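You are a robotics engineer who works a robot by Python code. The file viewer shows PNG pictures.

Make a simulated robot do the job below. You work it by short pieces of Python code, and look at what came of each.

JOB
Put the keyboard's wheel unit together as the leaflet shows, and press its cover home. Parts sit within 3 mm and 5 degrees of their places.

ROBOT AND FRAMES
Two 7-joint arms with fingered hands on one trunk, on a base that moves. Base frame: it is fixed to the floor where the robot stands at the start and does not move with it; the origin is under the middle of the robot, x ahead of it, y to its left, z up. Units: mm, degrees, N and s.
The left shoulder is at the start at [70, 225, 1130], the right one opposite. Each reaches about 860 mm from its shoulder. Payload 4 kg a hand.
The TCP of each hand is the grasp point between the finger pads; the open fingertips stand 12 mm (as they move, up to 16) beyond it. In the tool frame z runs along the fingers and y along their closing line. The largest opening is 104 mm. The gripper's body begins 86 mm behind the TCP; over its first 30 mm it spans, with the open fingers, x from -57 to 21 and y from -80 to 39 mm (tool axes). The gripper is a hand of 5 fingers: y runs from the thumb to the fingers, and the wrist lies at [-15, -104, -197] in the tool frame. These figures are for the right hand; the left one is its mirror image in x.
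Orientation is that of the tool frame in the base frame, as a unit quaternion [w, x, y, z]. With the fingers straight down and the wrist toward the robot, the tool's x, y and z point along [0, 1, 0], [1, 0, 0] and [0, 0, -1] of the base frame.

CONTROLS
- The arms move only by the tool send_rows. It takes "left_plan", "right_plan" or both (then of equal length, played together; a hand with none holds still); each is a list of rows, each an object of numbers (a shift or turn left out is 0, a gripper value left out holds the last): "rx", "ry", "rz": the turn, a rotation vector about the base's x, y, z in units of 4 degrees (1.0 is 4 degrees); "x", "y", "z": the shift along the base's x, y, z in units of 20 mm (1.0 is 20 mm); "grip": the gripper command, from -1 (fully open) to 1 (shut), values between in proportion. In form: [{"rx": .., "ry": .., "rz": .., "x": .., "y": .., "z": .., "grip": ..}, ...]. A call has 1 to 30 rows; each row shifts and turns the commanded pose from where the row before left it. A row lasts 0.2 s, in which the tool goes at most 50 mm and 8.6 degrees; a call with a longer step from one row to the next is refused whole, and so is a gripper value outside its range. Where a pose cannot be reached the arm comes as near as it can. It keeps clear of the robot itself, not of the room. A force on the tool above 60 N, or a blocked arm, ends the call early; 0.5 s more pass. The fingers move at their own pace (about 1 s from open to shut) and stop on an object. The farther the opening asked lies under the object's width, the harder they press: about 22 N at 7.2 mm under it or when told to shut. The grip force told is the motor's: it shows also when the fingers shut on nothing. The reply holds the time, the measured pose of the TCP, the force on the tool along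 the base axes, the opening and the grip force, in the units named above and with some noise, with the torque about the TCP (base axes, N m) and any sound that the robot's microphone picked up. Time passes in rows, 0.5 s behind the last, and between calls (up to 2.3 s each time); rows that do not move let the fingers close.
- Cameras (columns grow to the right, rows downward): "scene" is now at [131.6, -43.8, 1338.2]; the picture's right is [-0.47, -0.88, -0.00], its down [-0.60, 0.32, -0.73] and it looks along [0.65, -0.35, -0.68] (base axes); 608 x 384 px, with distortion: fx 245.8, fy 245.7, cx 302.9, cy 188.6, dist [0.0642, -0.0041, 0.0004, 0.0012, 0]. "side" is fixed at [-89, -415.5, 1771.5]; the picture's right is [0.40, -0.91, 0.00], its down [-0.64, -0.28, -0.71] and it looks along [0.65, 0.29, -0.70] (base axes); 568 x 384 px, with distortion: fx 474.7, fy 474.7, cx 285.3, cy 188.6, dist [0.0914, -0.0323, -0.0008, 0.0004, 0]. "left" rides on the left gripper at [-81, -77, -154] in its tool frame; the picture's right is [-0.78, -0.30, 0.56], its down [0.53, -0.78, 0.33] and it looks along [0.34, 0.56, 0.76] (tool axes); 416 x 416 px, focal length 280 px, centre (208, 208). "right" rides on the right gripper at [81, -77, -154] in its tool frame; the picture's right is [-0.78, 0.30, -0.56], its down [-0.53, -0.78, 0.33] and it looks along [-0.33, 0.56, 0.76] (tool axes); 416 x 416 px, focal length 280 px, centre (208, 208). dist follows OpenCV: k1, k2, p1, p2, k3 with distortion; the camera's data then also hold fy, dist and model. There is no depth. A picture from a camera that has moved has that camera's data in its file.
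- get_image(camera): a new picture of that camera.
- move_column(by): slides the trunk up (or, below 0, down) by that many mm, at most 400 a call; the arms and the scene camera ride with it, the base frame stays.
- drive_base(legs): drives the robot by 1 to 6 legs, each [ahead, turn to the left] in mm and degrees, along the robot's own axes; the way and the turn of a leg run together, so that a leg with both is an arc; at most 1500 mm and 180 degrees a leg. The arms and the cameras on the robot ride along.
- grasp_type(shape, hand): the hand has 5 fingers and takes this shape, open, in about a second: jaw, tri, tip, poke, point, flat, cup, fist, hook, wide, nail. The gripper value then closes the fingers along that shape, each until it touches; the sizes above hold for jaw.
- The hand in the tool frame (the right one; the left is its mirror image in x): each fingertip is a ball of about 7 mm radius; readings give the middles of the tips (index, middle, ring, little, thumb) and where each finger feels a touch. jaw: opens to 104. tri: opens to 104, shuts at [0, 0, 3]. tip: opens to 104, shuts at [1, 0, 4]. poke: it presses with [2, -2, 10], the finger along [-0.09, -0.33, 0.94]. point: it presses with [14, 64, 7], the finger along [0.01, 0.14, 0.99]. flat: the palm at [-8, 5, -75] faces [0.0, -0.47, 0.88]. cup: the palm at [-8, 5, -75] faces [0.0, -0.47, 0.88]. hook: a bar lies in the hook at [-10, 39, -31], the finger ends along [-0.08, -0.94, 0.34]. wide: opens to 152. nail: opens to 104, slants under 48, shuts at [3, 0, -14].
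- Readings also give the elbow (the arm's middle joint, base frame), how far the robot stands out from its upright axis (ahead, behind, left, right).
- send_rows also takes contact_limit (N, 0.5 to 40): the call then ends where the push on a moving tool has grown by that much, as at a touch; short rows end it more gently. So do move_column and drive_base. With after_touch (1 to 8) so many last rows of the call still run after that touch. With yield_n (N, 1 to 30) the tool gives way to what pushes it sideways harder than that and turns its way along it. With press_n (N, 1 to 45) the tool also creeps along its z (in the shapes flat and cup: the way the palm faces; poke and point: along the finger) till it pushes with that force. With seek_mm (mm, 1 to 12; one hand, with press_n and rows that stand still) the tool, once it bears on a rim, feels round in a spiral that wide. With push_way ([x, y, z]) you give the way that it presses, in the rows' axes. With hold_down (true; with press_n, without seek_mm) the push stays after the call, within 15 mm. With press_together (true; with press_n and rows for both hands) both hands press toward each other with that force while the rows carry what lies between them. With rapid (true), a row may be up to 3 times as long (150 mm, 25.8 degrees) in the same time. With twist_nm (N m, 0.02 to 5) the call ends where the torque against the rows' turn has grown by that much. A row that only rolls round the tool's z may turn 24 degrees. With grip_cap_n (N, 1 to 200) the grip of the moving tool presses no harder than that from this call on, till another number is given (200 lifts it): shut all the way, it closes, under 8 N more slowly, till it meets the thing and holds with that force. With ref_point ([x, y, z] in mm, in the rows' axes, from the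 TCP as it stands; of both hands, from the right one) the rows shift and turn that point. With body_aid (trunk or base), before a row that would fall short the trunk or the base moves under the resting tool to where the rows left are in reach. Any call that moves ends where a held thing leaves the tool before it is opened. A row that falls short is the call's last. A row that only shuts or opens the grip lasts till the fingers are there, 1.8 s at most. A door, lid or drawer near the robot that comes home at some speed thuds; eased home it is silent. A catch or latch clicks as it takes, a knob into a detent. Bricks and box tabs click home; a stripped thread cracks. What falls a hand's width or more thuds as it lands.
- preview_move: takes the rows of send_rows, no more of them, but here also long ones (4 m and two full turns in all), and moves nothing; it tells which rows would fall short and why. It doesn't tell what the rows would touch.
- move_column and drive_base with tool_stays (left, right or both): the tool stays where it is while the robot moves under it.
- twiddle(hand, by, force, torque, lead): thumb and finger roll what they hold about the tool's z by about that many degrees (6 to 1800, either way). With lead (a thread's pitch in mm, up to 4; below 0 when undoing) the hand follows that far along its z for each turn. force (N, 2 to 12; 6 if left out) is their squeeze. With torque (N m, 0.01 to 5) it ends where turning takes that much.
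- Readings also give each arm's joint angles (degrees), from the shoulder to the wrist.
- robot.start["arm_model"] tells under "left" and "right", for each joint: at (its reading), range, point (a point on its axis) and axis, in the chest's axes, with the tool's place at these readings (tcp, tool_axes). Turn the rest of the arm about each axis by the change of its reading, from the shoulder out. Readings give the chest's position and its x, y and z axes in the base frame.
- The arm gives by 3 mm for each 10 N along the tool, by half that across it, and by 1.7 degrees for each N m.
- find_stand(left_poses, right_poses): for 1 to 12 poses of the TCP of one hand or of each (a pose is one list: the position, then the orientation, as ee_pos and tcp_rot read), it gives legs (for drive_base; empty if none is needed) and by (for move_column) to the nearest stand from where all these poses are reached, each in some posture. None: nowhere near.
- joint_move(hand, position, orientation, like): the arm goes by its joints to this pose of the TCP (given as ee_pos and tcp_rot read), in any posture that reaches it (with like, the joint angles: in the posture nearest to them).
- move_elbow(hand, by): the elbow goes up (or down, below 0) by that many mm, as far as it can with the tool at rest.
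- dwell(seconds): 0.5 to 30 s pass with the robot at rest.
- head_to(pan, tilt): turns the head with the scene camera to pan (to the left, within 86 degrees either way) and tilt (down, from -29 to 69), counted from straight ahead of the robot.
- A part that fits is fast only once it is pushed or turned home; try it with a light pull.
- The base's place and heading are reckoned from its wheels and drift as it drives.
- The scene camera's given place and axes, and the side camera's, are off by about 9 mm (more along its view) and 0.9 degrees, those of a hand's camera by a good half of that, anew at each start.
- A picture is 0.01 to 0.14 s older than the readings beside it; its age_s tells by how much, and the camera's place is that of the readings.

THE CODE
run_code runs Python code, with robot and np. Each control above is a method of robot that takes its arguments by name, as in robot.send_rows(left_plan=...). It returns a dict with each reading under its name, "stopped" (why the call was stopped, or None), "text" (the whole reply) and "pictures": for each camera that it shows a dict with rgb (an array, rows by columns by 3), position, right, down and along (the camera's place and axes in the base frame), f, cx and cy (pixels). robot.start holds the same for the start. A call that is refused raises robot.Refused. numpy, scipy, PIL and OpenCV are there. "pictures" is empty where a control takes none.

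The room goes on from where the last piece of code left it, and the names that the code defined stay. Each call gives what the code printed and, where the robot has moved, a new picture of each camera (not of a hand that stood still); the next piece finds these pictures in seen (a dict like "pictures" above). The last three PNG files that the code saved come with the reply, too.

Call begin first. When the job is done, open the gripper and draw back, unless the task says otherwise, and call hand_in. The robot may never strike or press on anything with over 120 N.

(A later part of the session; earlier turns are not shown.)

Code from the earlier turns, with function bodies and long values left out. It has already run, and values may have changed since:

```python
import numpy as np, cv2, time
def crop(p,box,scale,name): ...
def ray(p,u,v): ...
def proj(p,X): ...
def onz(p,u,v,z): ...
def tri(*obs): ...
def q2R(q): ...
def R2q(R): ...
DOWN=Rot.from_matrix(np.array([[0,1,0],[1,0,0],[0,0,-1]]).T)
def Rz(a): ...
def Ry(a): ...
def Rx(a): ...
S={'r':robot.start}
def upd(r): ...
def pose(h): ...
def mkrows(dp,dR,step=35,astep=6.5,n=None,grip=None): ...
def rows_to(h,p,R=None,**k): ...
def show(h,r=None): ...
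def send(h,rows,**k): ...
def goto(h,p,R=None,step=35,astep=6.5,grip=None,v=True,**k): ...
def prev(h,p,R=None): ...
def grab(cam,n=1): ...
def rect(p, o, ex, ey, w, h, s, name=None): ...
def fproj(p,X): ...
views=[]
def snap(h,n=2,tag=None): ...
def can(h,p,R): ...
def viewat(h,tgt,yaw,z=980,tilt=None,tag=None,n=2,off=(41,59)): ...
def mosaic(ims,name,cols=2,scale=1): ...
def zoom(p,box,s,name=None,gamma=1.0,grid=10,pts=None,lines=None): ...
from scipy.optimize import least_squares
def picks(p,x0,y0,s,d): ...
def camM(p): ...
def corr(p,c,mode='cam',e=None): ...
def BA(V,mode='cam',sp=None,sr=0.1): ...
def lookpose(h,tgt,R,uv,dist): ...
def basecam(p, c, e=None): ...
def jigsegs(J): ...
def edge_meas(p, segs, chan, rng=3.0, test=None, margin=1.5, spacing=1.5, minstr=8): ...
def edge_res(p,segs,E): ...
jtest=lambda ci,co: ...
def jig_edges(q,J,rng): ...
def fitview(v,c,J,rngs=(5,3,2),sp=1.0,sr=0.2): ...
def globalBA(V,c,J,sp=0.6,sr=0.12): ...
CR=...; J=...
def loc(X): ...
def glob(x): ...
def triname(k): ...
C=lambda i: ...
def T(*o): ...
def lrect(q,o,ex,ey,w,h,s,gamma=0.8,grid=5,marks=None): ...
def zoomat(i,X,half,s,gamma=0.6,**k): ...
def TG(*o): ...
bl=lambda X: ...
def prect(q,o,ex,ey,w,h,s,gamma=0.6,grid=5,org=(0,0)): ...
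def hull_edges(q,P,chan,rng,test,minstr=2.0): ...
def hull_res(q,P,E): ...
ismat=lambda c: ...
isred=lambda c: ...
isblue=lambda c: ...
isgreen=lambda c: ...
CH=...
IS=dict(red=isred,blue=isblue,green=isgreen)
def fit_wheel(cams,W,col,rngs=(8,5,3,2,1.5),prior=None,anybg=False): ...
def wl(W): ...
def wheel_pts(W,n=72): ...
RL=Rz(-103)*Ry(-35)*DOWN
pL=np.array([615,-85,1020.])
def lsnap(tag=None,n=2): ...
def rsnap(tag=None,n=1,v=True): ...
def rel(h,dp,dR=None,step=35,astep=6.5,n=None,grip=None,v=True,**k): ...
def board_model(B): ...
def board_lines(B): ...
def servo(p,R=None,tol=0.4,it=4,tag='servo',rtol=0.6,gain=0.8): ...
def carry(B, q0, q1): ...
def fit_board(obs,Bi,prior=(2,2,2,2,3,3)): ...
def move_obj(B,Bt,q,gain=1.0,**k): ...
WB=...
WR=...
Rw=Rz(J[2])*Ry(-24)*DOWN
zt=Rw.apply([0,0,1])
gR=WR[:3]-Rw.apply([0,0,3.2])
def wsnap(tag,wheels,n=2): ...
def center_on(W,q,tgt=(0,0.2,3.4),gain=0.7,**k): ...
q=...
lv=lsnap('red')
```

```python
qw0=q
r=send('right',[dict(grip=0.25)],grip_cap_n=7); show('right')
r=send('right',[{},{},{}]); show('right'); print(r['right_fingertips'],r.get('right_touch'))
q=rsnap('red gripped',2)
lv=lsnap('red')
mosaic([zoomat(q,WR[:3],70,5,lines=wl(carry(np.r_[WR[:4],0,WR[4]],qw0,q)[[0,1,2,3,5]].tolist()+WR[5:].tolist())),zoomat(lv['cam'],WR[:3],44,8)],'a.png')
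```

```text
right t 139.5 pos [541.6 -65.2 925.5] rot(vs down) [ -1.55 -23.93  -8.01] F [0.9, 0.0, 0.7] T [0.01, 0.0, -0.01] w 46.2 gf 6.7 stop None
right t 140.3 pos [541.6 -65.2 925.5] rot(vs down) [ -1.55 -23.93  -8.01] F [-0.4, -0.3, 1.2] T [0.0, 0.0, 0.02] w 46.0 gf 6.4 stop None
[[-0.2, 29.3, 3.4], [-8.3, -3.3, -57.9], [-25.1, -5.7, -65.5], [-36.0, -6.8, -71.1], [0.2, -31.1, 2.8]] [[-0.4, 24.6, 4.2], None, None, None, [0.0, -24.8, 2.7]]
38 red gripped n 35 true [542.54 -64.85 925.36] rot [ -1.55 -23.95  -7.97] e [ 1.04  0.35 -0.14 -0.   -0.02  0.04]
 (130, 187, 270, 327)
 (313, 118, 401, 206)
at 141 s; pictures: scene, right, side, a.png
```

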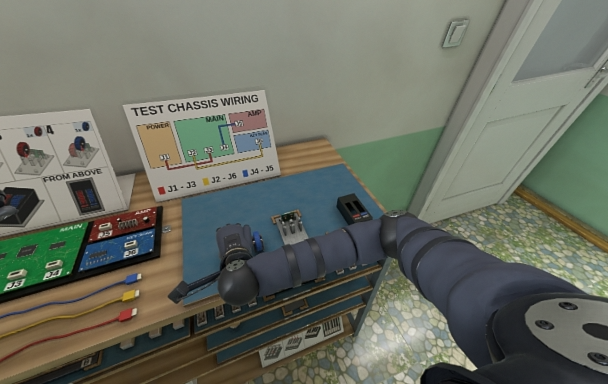

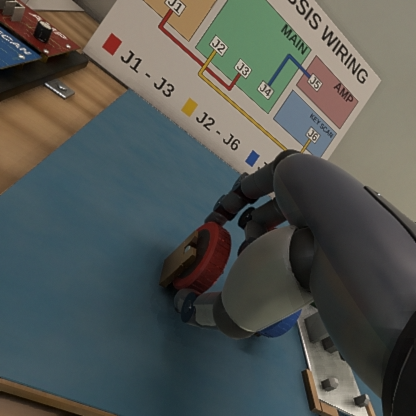

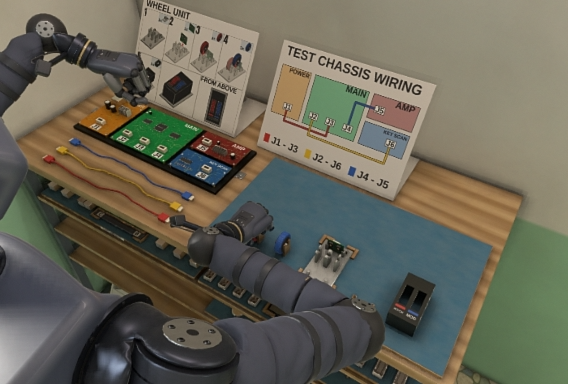

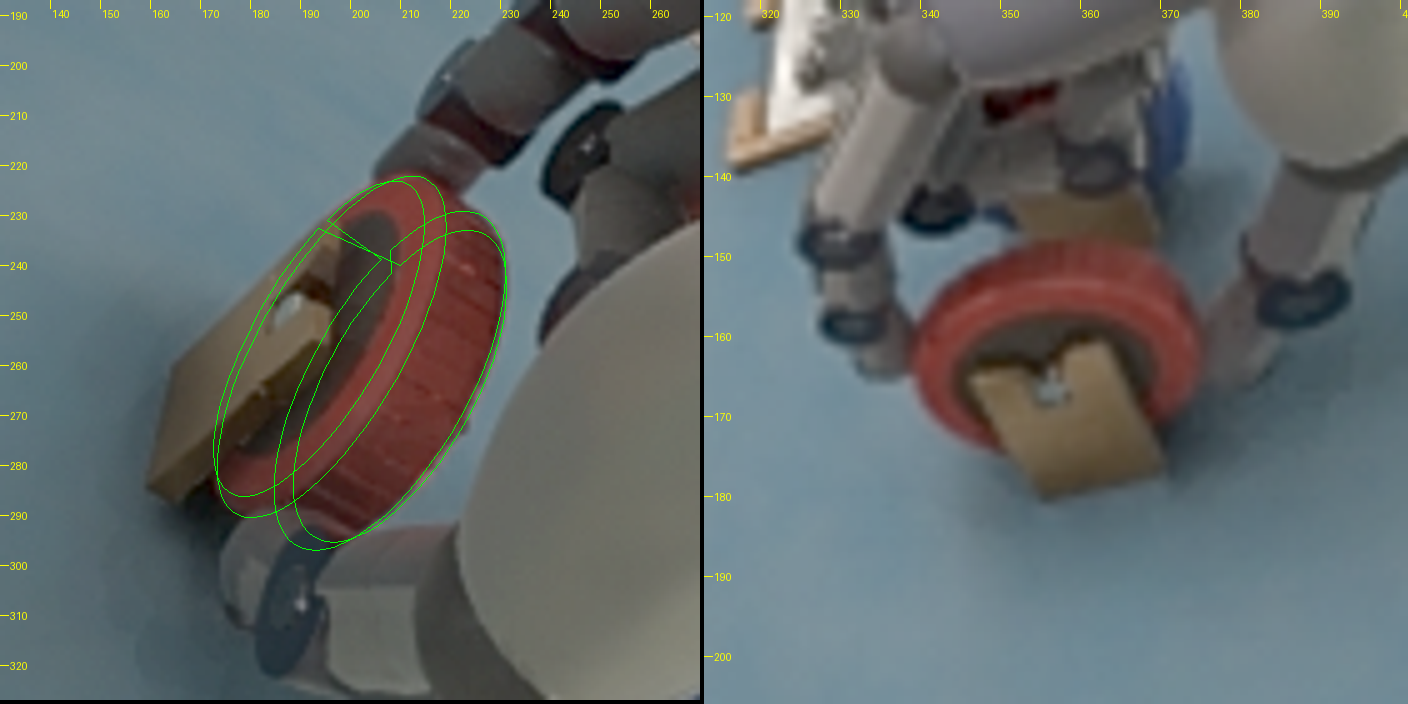

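```python
def wcarry(W,q0,q1):
    dR=q1['R_true']*q0['R_true'].inv(); p=q1['tcp_true']+dR.apply(W[:3]-q0['tcp_true'])
    a=(dR*Rz(W[3])*Rx(W[4])).apply([0,1,0])
    return np.r_[p,np.degrees(np.arctan2(-a[0],a[1])),np.degrees(np.arcsin(a[2])),W[5:]]
rel('right',[0,0,16],step=3,contact_limit=6)
rel('right',[0,0,59],step=8)
print(S['r']['right_fingertips'],S['r'].get('right_touch'))
q=rsnap('red lifted',2); W1=wcarry(WR,qw0,q); print(W1)
W1f=fit_wheel([q],W1,'red',rngs=(4,2,1.5),prior=[1.5,1.5,1.5,3,6,.01,.01],anybg=True)
mosaic([zoomat(q,W1[:3],60,6,lines=wl(W1)),zoomat(q,W1[:3],60,6,lines=wl(W1f))],'a.png')
```

```text
right t 143.0 pos [541.9 -65.5 942.5] rot(vs down) [ -1.55 -23.93  -8.01] F [-0.9, -0.4, -0.5] T [-0.03, -0.02, -0.01] w 46.0 gf 7.5 stop None
right t 144.9 pos [ 541.3  -65.9 1000.6] rot(vs down) [ -1.55 -23.93  -8.01] F [-0.2, -0.8, -0.5] T [0.03, -0.01, -0.02] w 46.0 gf 6.7 stop None
[[-0.2, 29.3, 3.4], [-8.8, -1.9, -58.4], [-25.3, -4.2, -65.8], [-36.5, -4.6, -70.3], [0.2, -31.1, 2.8]] [[1.2, 24.5, 4.2], None, None, None, [-0.1, -25.4, 2.9]]
39 red lifted n 8 true [ 542.2   -65.93 1000.61] rot [ -1.49 -23.93  -7.9 ] e [0.7  0.07 0.01 0.04 0.   0.12]
[543.86 -66.13 997.45  -7.65  -0.42  25.79   7.  ]
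red [544.42 -66.1  997.06  -7.29   0.01  25.79   7.  ] [68] med 0.09543479068838646 sd [0.32 0.23 0.27 0.25 0.26 0.01 0.01]
 (140, 198, 260, 318)
 (140, 198, 260, 318)
at 145 s; pictures: scene, right, side, a.png
```

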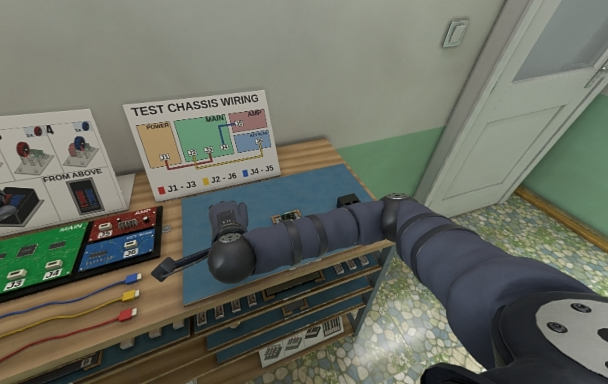

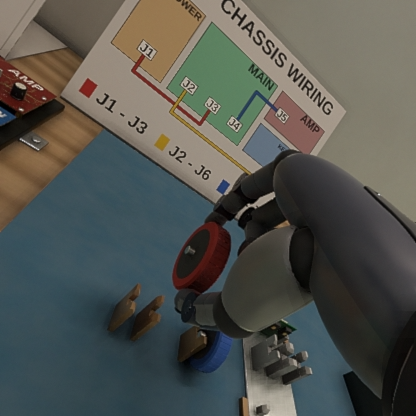

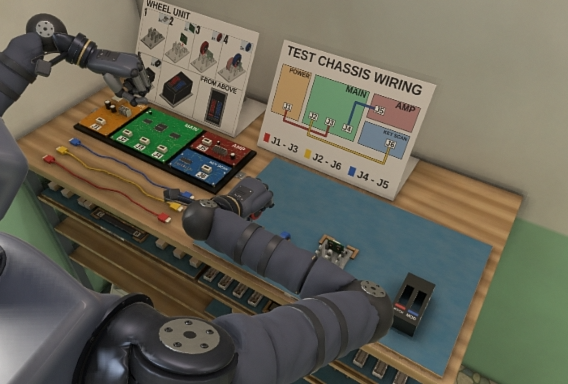

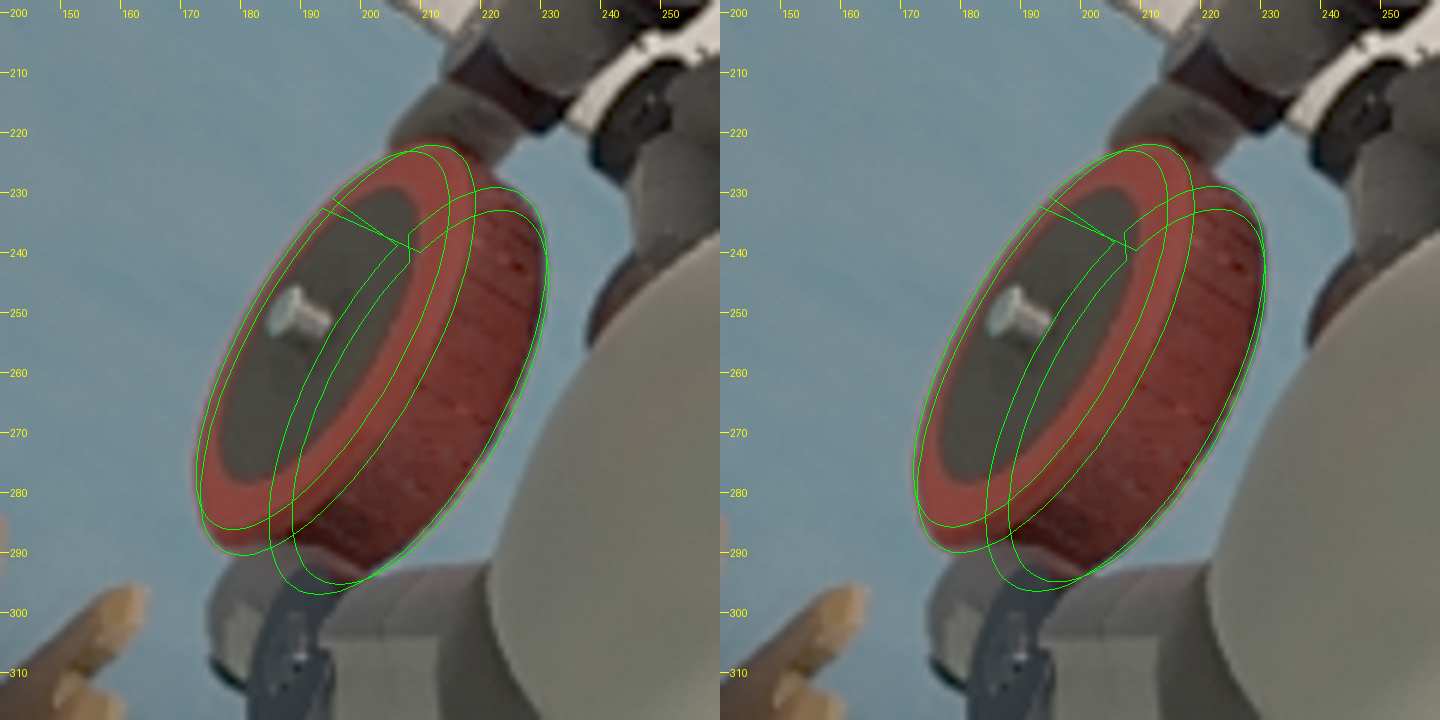

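```python
seatR=glob([-0.2,13.4,924.3]); seatB=glob([-0.2,-12.7,924.3])
d=seatR-W1[:3]; d[2]=0
rel('right',d,step=15)
rel('right',[0,0,-32],step=6,contact_limit=4)
print(S['r']['right_joint angles'],S['r']['right_elbow'])
pL2=np.array([625,-70,1022.]); RL2=Rz(-106)*Ry(-35)*DOWN
if can('left',pL2+[0,80,60],RL2): goto('left',pL2+[0,80,60],RL2)
if can('left',pL2,RL2): goto('left',pL2,RL2)
q=rsnap('red over',2); lv=lsnap('red over',2); print(len(lv['E']),lv['e'])
W2=wcarry(WR,qw0,q); print(W2,loc(W2[:3]))
W2f=fit_wheel([q,lv['cam']],W2,'red',rngs=(4,2,1.5),prior=[1.5,1.5,1.5,3,6,.01,.01],anybg=True); print(loc(W2f[:3]))
mosaic([zoomat(q,W2[:3]-[0,0,20],72,5,lines=wl(W2f)),zoomat(lv['cam'],W2[:3]-[0,0,20],60,6,lines=wl(W2f))],'a.png')
```

```text
right t 148.0 pos [ 539.6 -224.  1002.3] rot(vs down) [ -1.55 -23.93  -8.01] F [-1.0, 0.2, -0.7] T [0.0, -0.02, -0.05] w 45.9 gf 6.5 stop None
right t 149.6 pos [ 540.9 -224.7  969.6] rot(vs down) [ -1.55 -23.94  -7.84] F [0.2, 0.4, 0.1] T [0.0, 0.0, -0.03] w 45.9 gf 7.3 stop None
[50.0, 56.6, -77.8, 123.6, -1.4, -73.3, 87.8] [223.3, -488.7, 1149.5]
left t 151.6 pos [ 626.    11.  1084.3] rot(vs down) [ -32.01  -24.22 -102.68] F [0.4, 0.2, -1.1] T [-0.02, 0.04, 0.01] w 0.0 gf 0.1 stop None
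NOT OK left hand would fall short: row 2, 3 (row 2: the arm is stretched; short by 7.0 mm and 0.0 degrees; the last pose is in reach with the trunk moved by -50.0 mm; with body_aid the robot looks for a place from which the rows are in reach)
40 red over n 130 true [ 539.84 -225.07  969.49] rot [ -1.51 -23.92  -8.  ] e [ 0.54 -0.27 -0.61  0.04  0.02  0.01]
58 [3.44 1.23 0.75 0.38 0.04 0.46]
[ 541.5  -225.28  966.33   -7.76   -0.42   25.79    7.  ] [ -0.65  15.17 966.33]
red [ 541.73 -224.91  966.29   -7.22    0.13   25.78    7.  ] [66, 73] med 0.20692312243994937 sd [0.12 0.1  0.11 0.28 0.24 0.02 0.01]
[ -0.47  15.57 966.29]
 (112, 201, 256, 345)
 (224, 154, 344, 274)
at 153 s; pictures: scene, right, left, side, a.png
```

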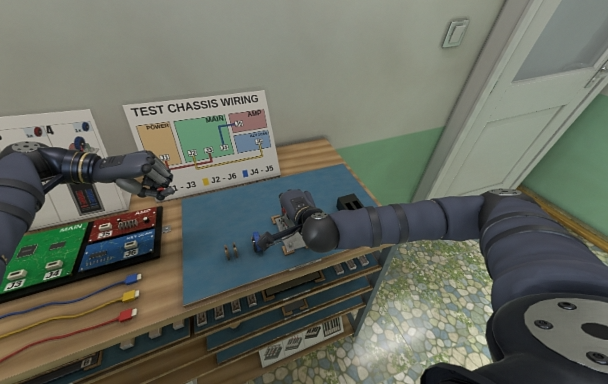

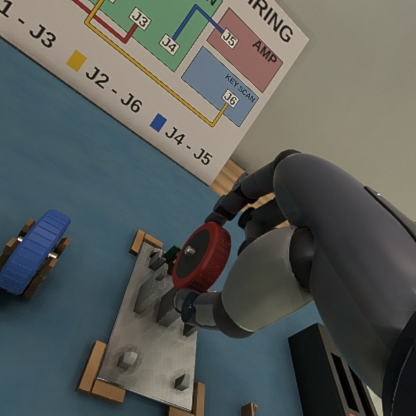

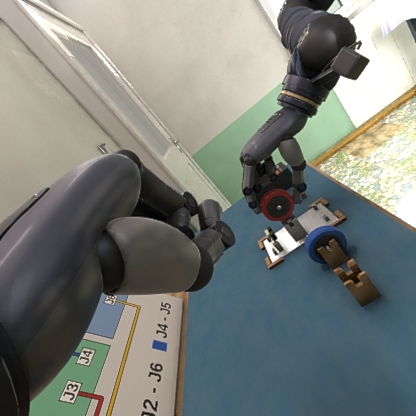

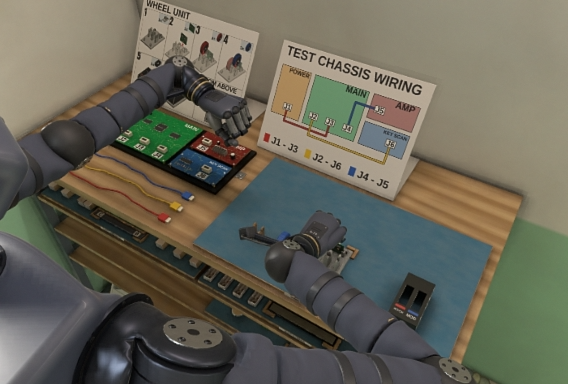

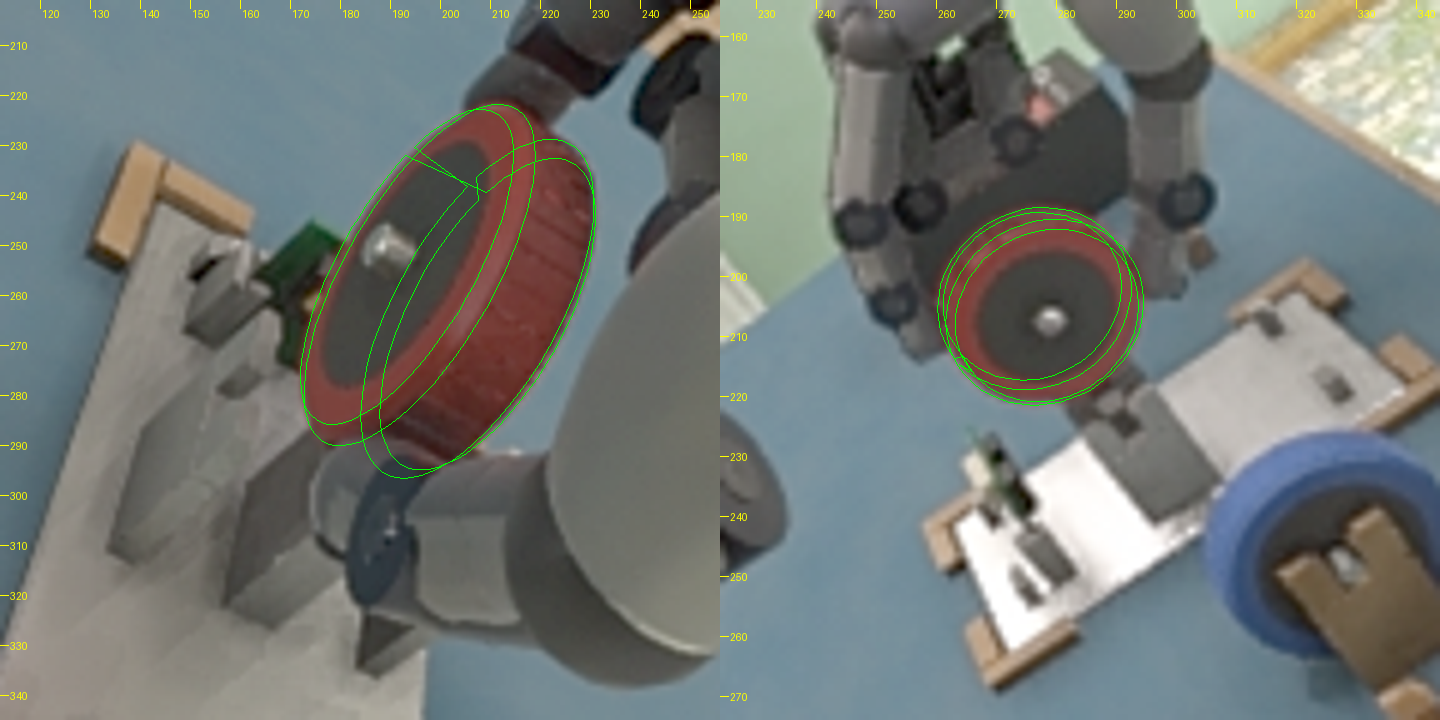

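```python
def fork_lines():
    L=[]
    for v0,v1 in ((21.5,26.4),(-4.6,5.3),(-25.6,-20.8)):
        for v in (v0,v1):
            L.append((glob([[-11.9,v,896.6],[-11.9,v,931.5],[-3.4,v,931.5],[-3.4,v,921.8],[3.0,v,921.8],[3.0,v,931.5],[11.6,v,931.5],[11.6,v,896.6]]),(255,255,0)))
    return L
def wcheck(W0,q0,col,tag,show_img=True):
    q=rsnap(tag,2,v=False); lv=lsnap(tag,2); F=S['r']['right_mean force']
    Wc=wcarry(W0,q0,q)
    Wf=fit_wheel([q,lv['cam']],Wc,col,rngs=(3,2,1.5),prior=[1.0,1.0,1.0,2,4,.01,.01],anybg=True)
    print('carried',loc(Wc[:3]),'fit',loc(Wf[:3]),Wf[3:5],'F',F,'jig n',len(q['E']))
    if show_img: mosaic([zoomat(q,Wc[:3]-[0,0,12],60,6,lines=wl(Wf)[:1]+fork_lines()),zoomat(lv['cam'],Wc[:3]-[0,0,10],45,8,lines=fork_lines()[:2]),zoomat(q,Wc[:3]-[0,0,12],60,6),zoomat(lv['cam'],Wc[:3]-[0,0,10],45,8)],'a.png')
    return q,Wc,Wf
rel('right',Rz(J[2]).apply([0.2,-1.6,0])+[0,0,-5],step=2,contact_limit=3)
q,Wc,Wf=wcheck(WR,qw0,'red','red over')
```

```text
right t 153.6 pos [ 540.5 -227.3  965.2] rot(vs down) [ -1.55 -23.93  -8.01] F [0.0, 0.2, 0.0] T [0.01, -0.01, 0.01] w 45.9 gf 6.5 stop None
red [ 542.29 -226.12  961.05   -7.06    0.16   25.78    7.  ] [69, 74] med 0.2033075172346347 sd [0.12 0.1  0.11 0.28 0.23 0.02 0.01]
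carried [ -0.22  14.22 961.36] fit [  0.25  14.45 961.05] [-7.06  0.16] F [0.1, -0.05, -0.62] jig n 133
 (130, 207, 250, 327)
 (237, 166, 327, 256)
 (130, 207, 250, 327)
 (237, 166, 327, 256)
at 155 s; pictures: scene, right, side, a.png
```

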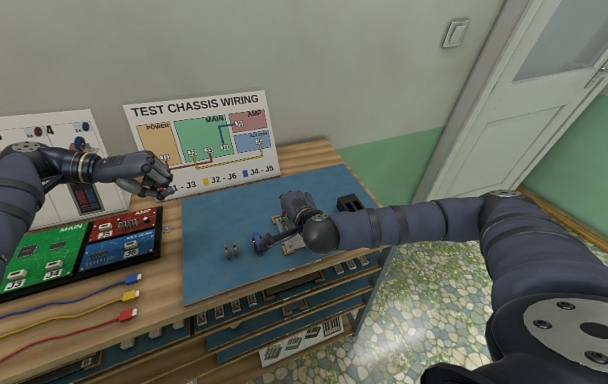

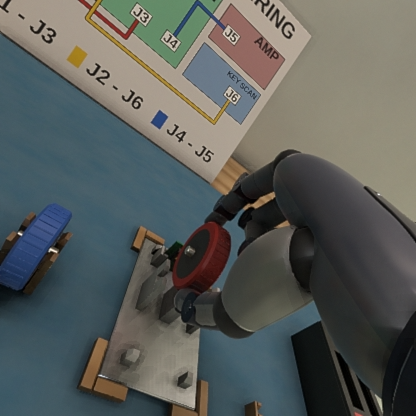

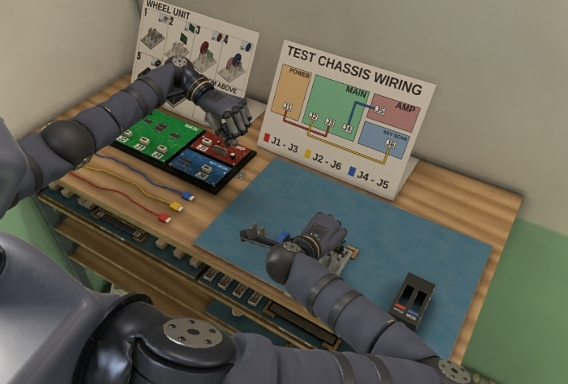

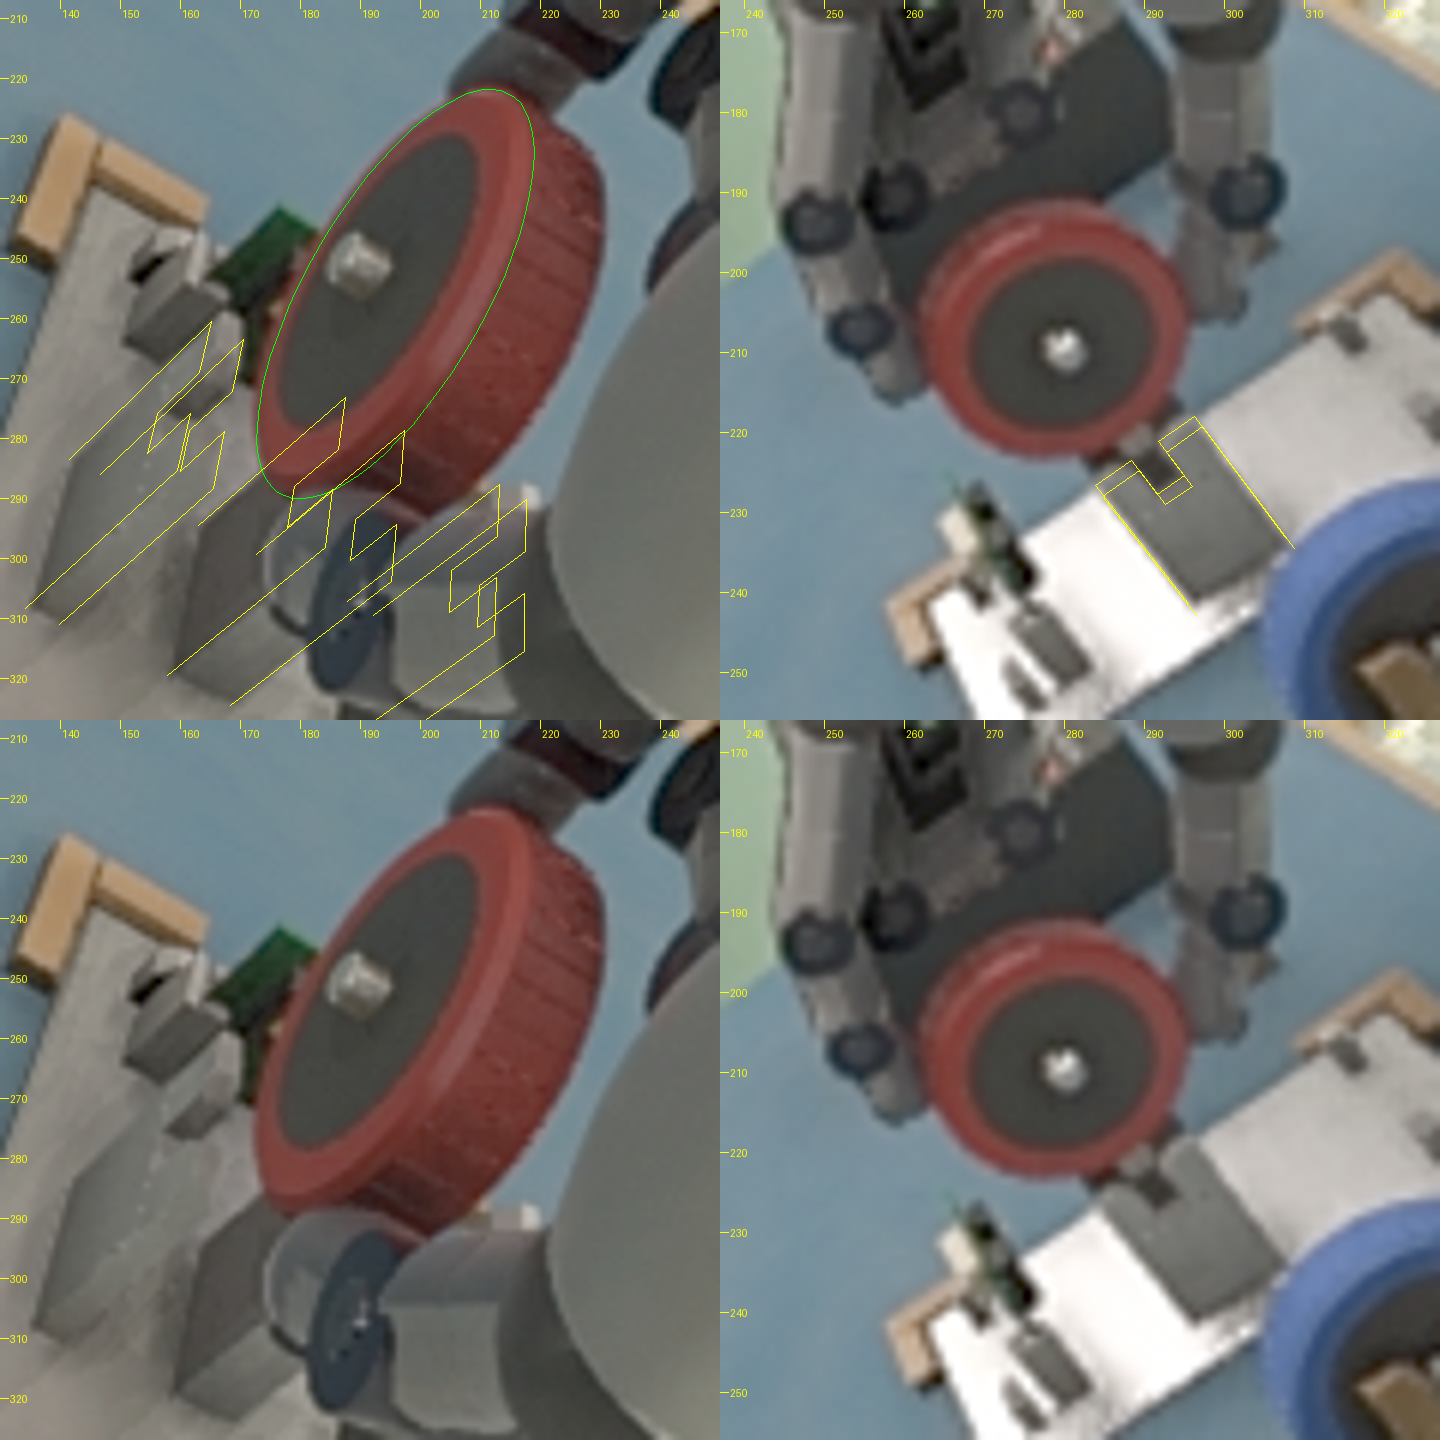

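```python
rows=mkrows(Rz(J[2]).apply([-0.1,-0.9,0]),None,n=1)+mkrows([0,0,-22],None,step=2)
r=send('right',rows,contact_limit=3); show('right')
q,Wc,Wf=wcheck(WR,qw0,'red','red in gap')
```

```text
right t 157.4 pos [ 538.7 -227.5  943. ] rot(vs down) [ -1.55 -23.93  -8.01] F [-0.2, -0.2, 0.7] T [-0.01, -0.01, 0.02] w 45.9 gf 6.4 stop None
red [ 542.48 -227.67  938.77   -6.77   -0.34   25.79    7.  ] [52, 51] med 0.26332872924872497 sd [0.14 0.13 0.13 0.28 0.4  0.01 0.01]
carried [ -0.43  13.12 939.44] fit [  0.65  12.94 938.77] [-6.77 -0.34] F [-0.23, 0.02, -0.37] jig n 166
 (130, 207, 250, 327)
 (244, 175, 334, 265)
 (130, 207, 250, 327)
 (244, 175, 334, 265)
at 158 s; pictures: scene, right, side, a.png
```

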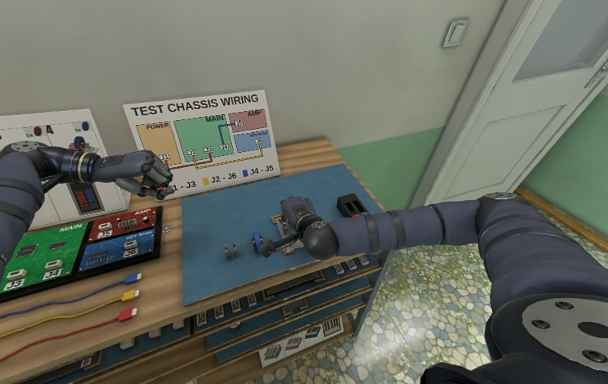

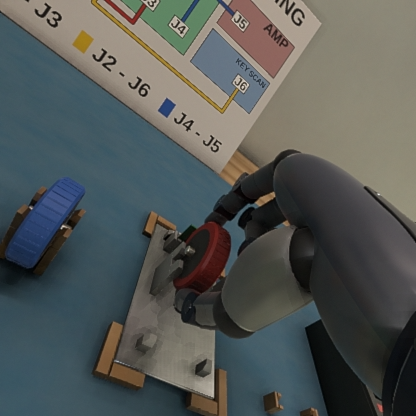

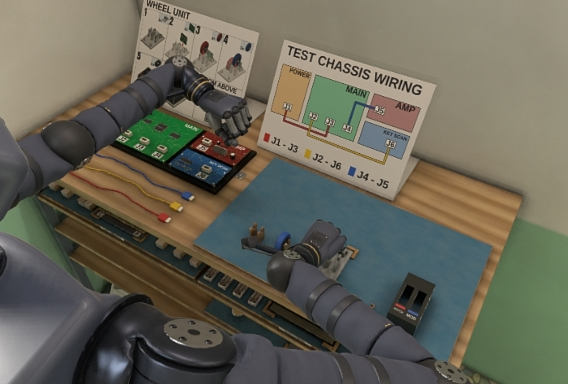

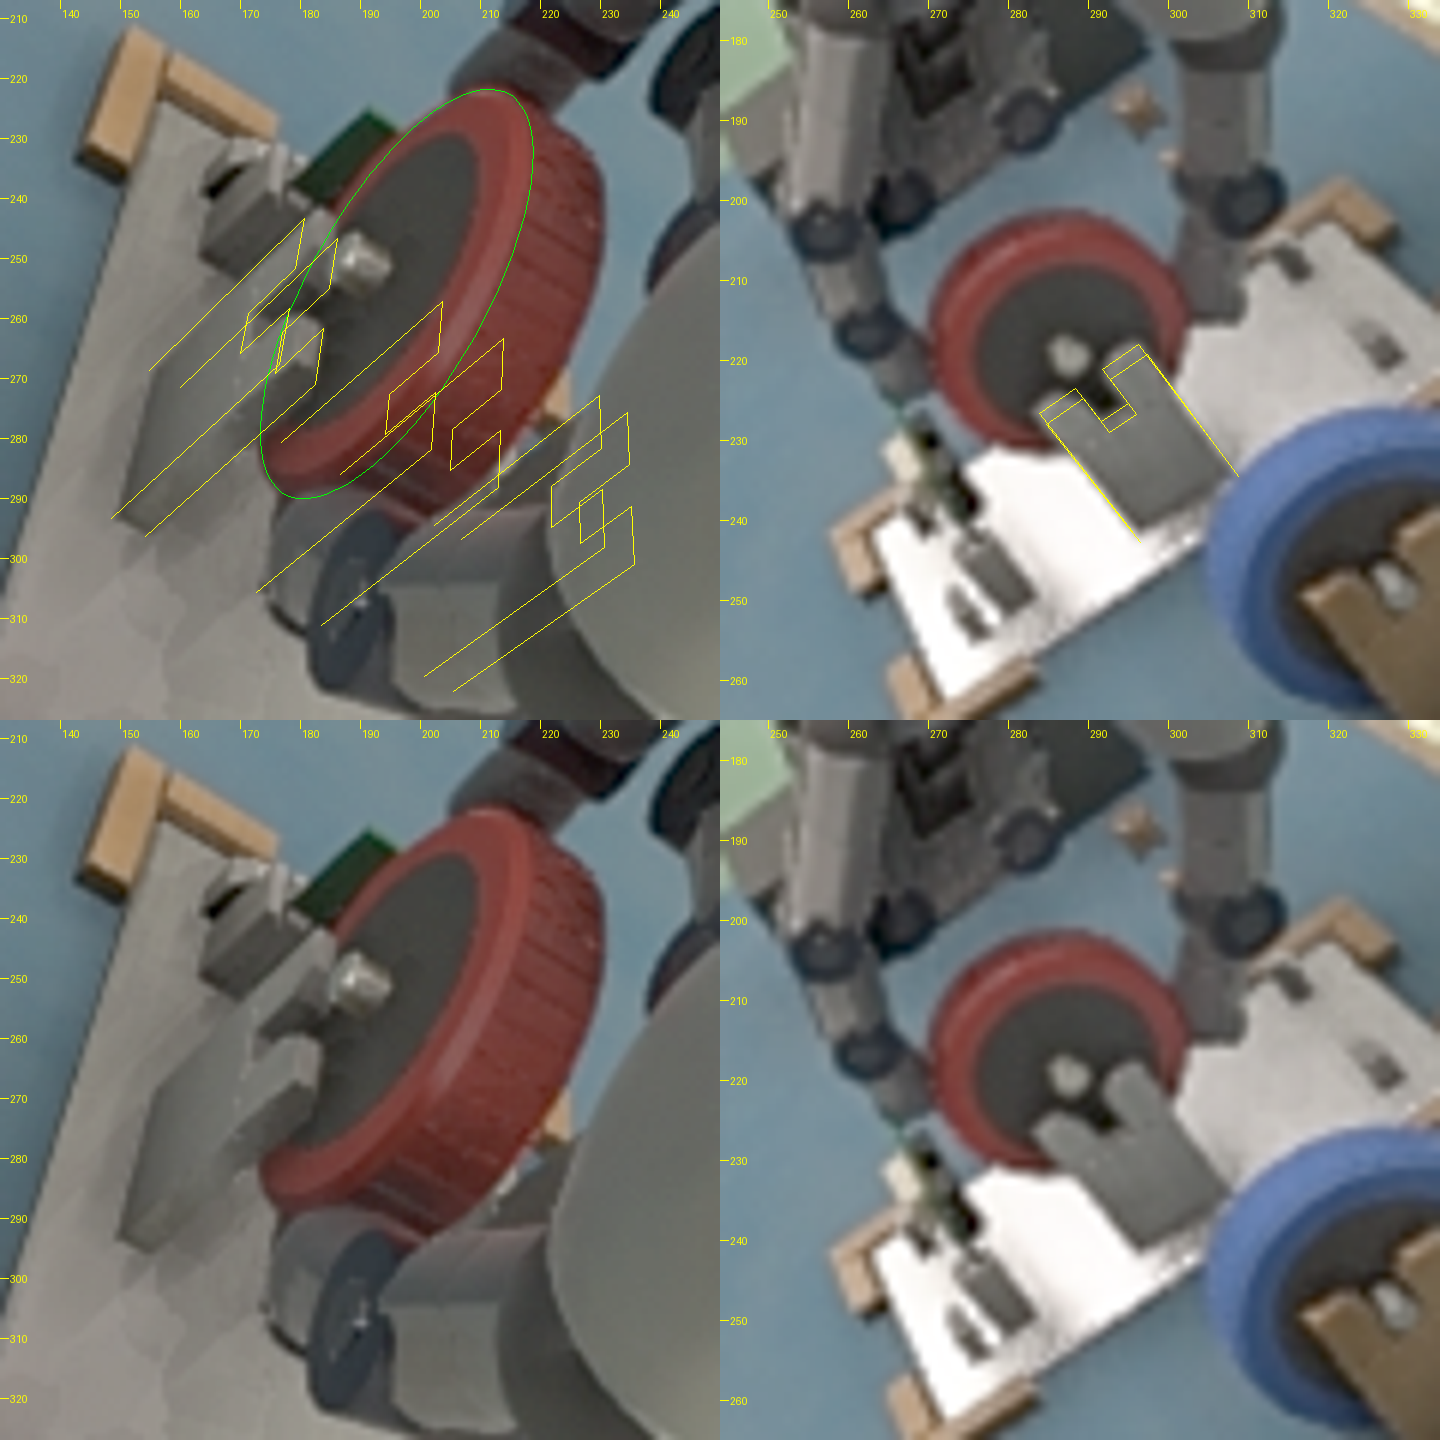

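```python
r=rel('right',[0,0,-13.3],step=1.5,contact_limit=3); print(r.get('right_touch'))
q,Wc,Wf=wcheck(WR,qw0,'red','red in notch')
```

```text
right t 160.7 pos [ 541.3 -226.8  929.7] rot(vs down) [ -1.55 -23.93  -8.01] F [0.3, -0.4, -0.8] T [0.0, -0.03, 0.01] w 44.5 gf 6.8 stop None
[[0.1, 24.9, 3.3], None, None, None, [-0.7, -25.4, 2.7]]
red [ 542.22 -227.37  925.81   -6.52   -1.64   25.79    7.  ] [44, 51] med 0.3327841208797899 sd [0.15 0.17 0.14 0.29 0.7  0.01 0.01]
carried [  0.11  13.25 926.2 ] fit [  0.35  13.2  925.81] [-6.52 -1.64] F [0.09, 0.05, -0.34] jig n 182
 (130, 207, 250, 327)
 (248, 181, 338, 271)
 (130, 207, 250, 327)
 (248, 181, 338, 271)
at 162 s; pictures: scene, right, side, a.png
```

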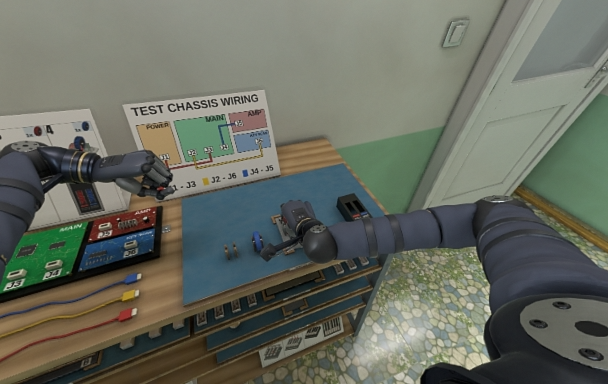

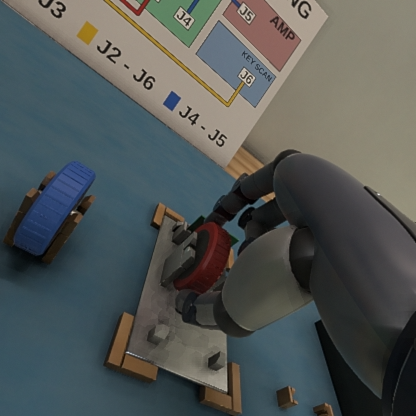

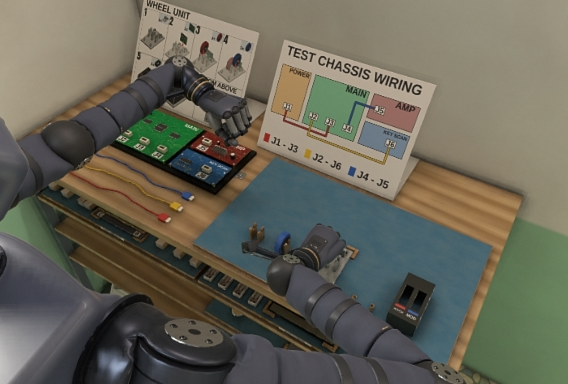

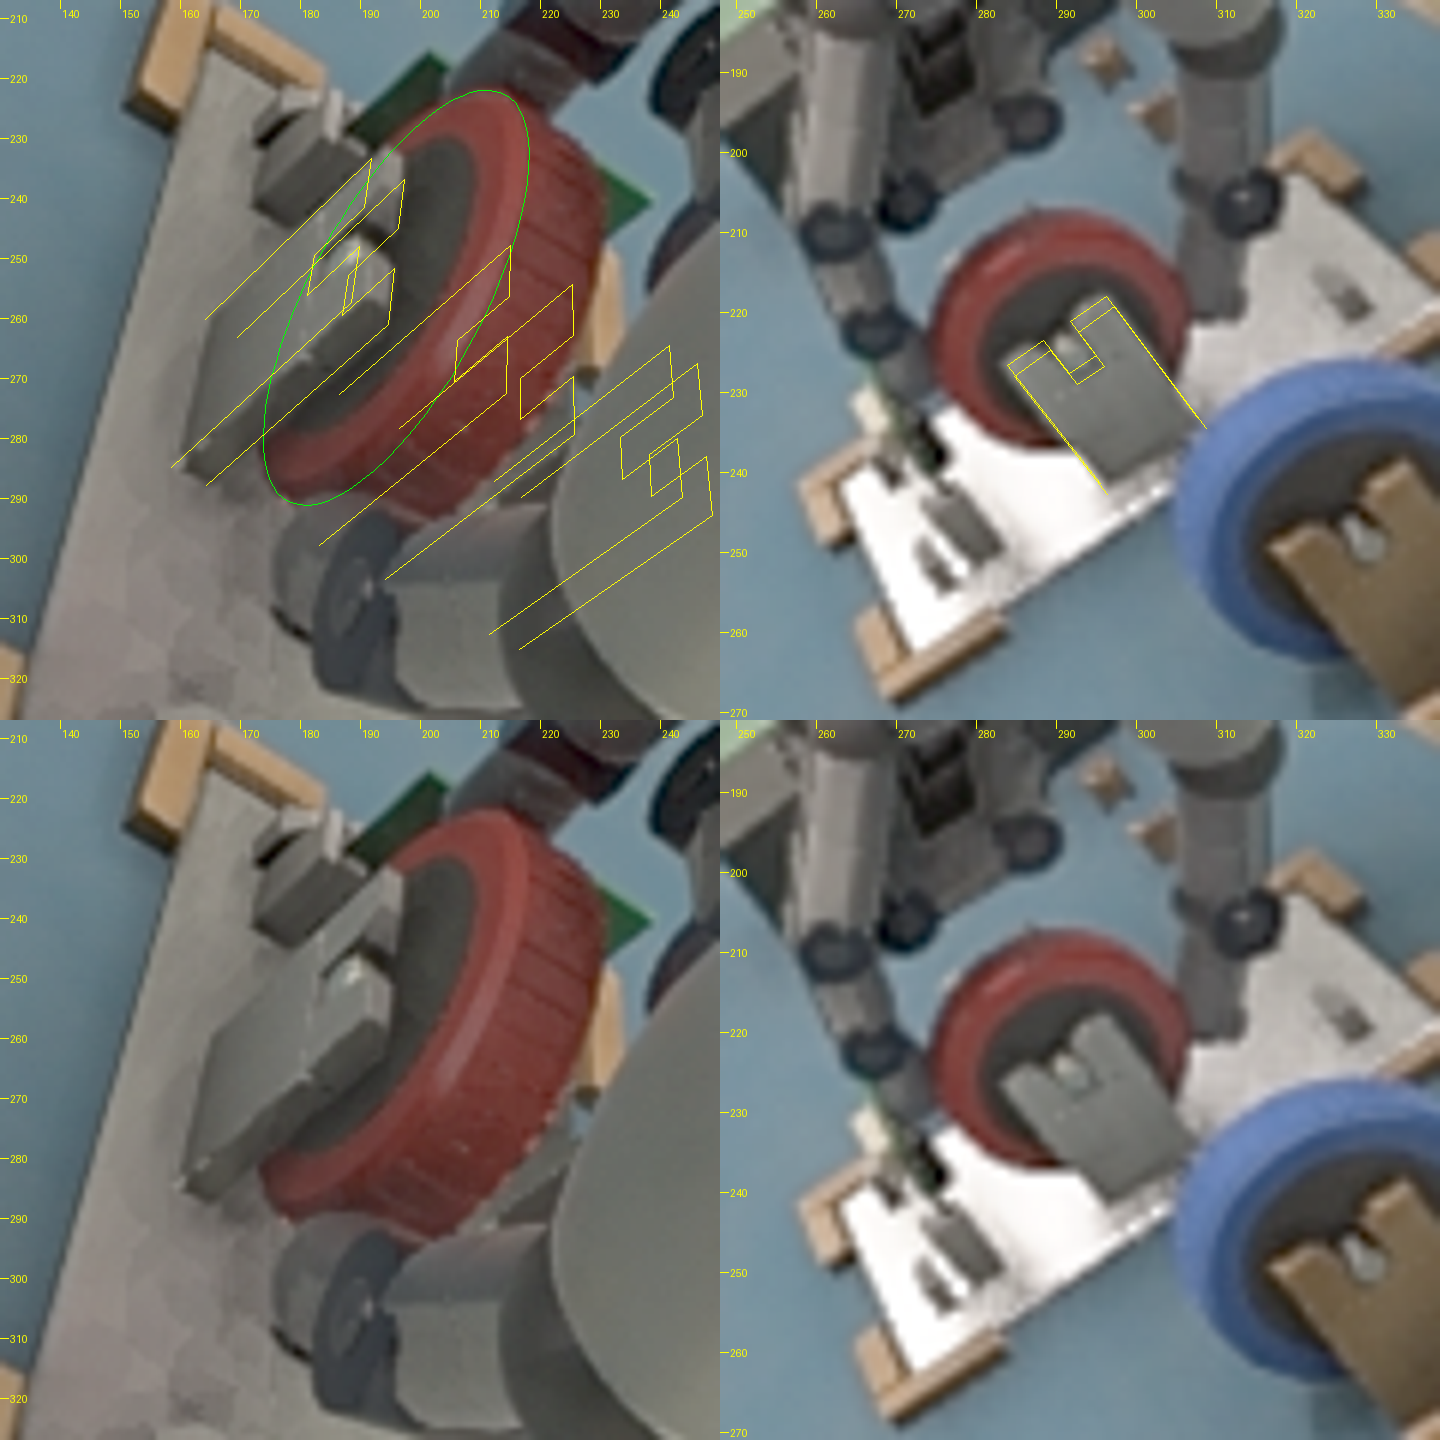

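```python
r=send('right',[dict(grip=-0.12)]); show('right')
r=send('right',[{},{}]); show('right'); print(r['right_fingertips'],r.get('right_touch'))
if r['right_width']>54 and r.get('right_touch') is None:
    rel('right',-zt*45,step=4,contact_limit=3)
    rel('right',[0,0,35])
q=rsnap('red placed',2); lv=lsnap('red placed',2)
WRs=fit_wheel([q,lv['cam']],np.r_[seatR[:2],925,J[2],0,25.79,7],'red',rngs=(3,2,1.5),prior=[2,2,2,1,1,.01,.01],anybg=True); print(loc(WRs[:3]))
mosaic([zoomat(q,WRs[:3],60,6),zoomat(lv['cam'],WRs[:3],45,8)],'a.png')
```

```text
right t 163.1 pos [ 541.1 -226.8  929.8] rot(vs down) [ -1.55 -23.93  -8.01] F [0.3, -0.1, -1.1] T [0.05, -0.02, -0.01] w 59.4 gf 0.0 stop None
right t 163.6 pos [ 541.1 -226.8  929.8] rot(vs down) [ -1.55 -23.93  -8.01] F [0.7, 0.7, 0.5] T [0.01, -0.01, -0.04] w 59.7 gf 0.1 stop None
[[0.3, 35.3, 3.9], [-8.9, -3.7, -46.8], [-24.6, -6.6, -55.4], [-35.7, -8.1, -61.4], [0.5, -37.5, 3.2]] None
right t 166.5 pos [ 521.3 -225.4  970.9] rot(vs down) [ -1.55 -23.93  -8.01] F [0.9, 1.2, -0.3] T [-0.01, -0.02, 0.03] w 59.7 gf 0.1 stop None
right t 167.2 pos [ 520.2 -224.6 1005.6] rot(vs down) [ -1.55 -23.93  -8.01] F [0.7, 0.6, 0.0] T [0.0, -0.03, 0.02] w 59.7 gf 0.0 stop None
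44 red placed n 134 true [ 521.49 -224.8  1005.06] rot [ -1.55 -23.92  -8.01] e [ 0.89 -0.2  -0.44  0.01  0.01 -0.  ]
red [ 542.32 -227.54  925.24   -7.33   -0.57   25.79    7.  ] [62, 54] med 0.19562604638930892 sd [0.11 0.13 0.16 0.32 0.35 0.01 0.01]
[  0.47  13.04 925.24]
 (88, 229, 208, 349)
 (245, 178, 335, 268)
at 168 s; pictures: scene, right, side, a.png
```

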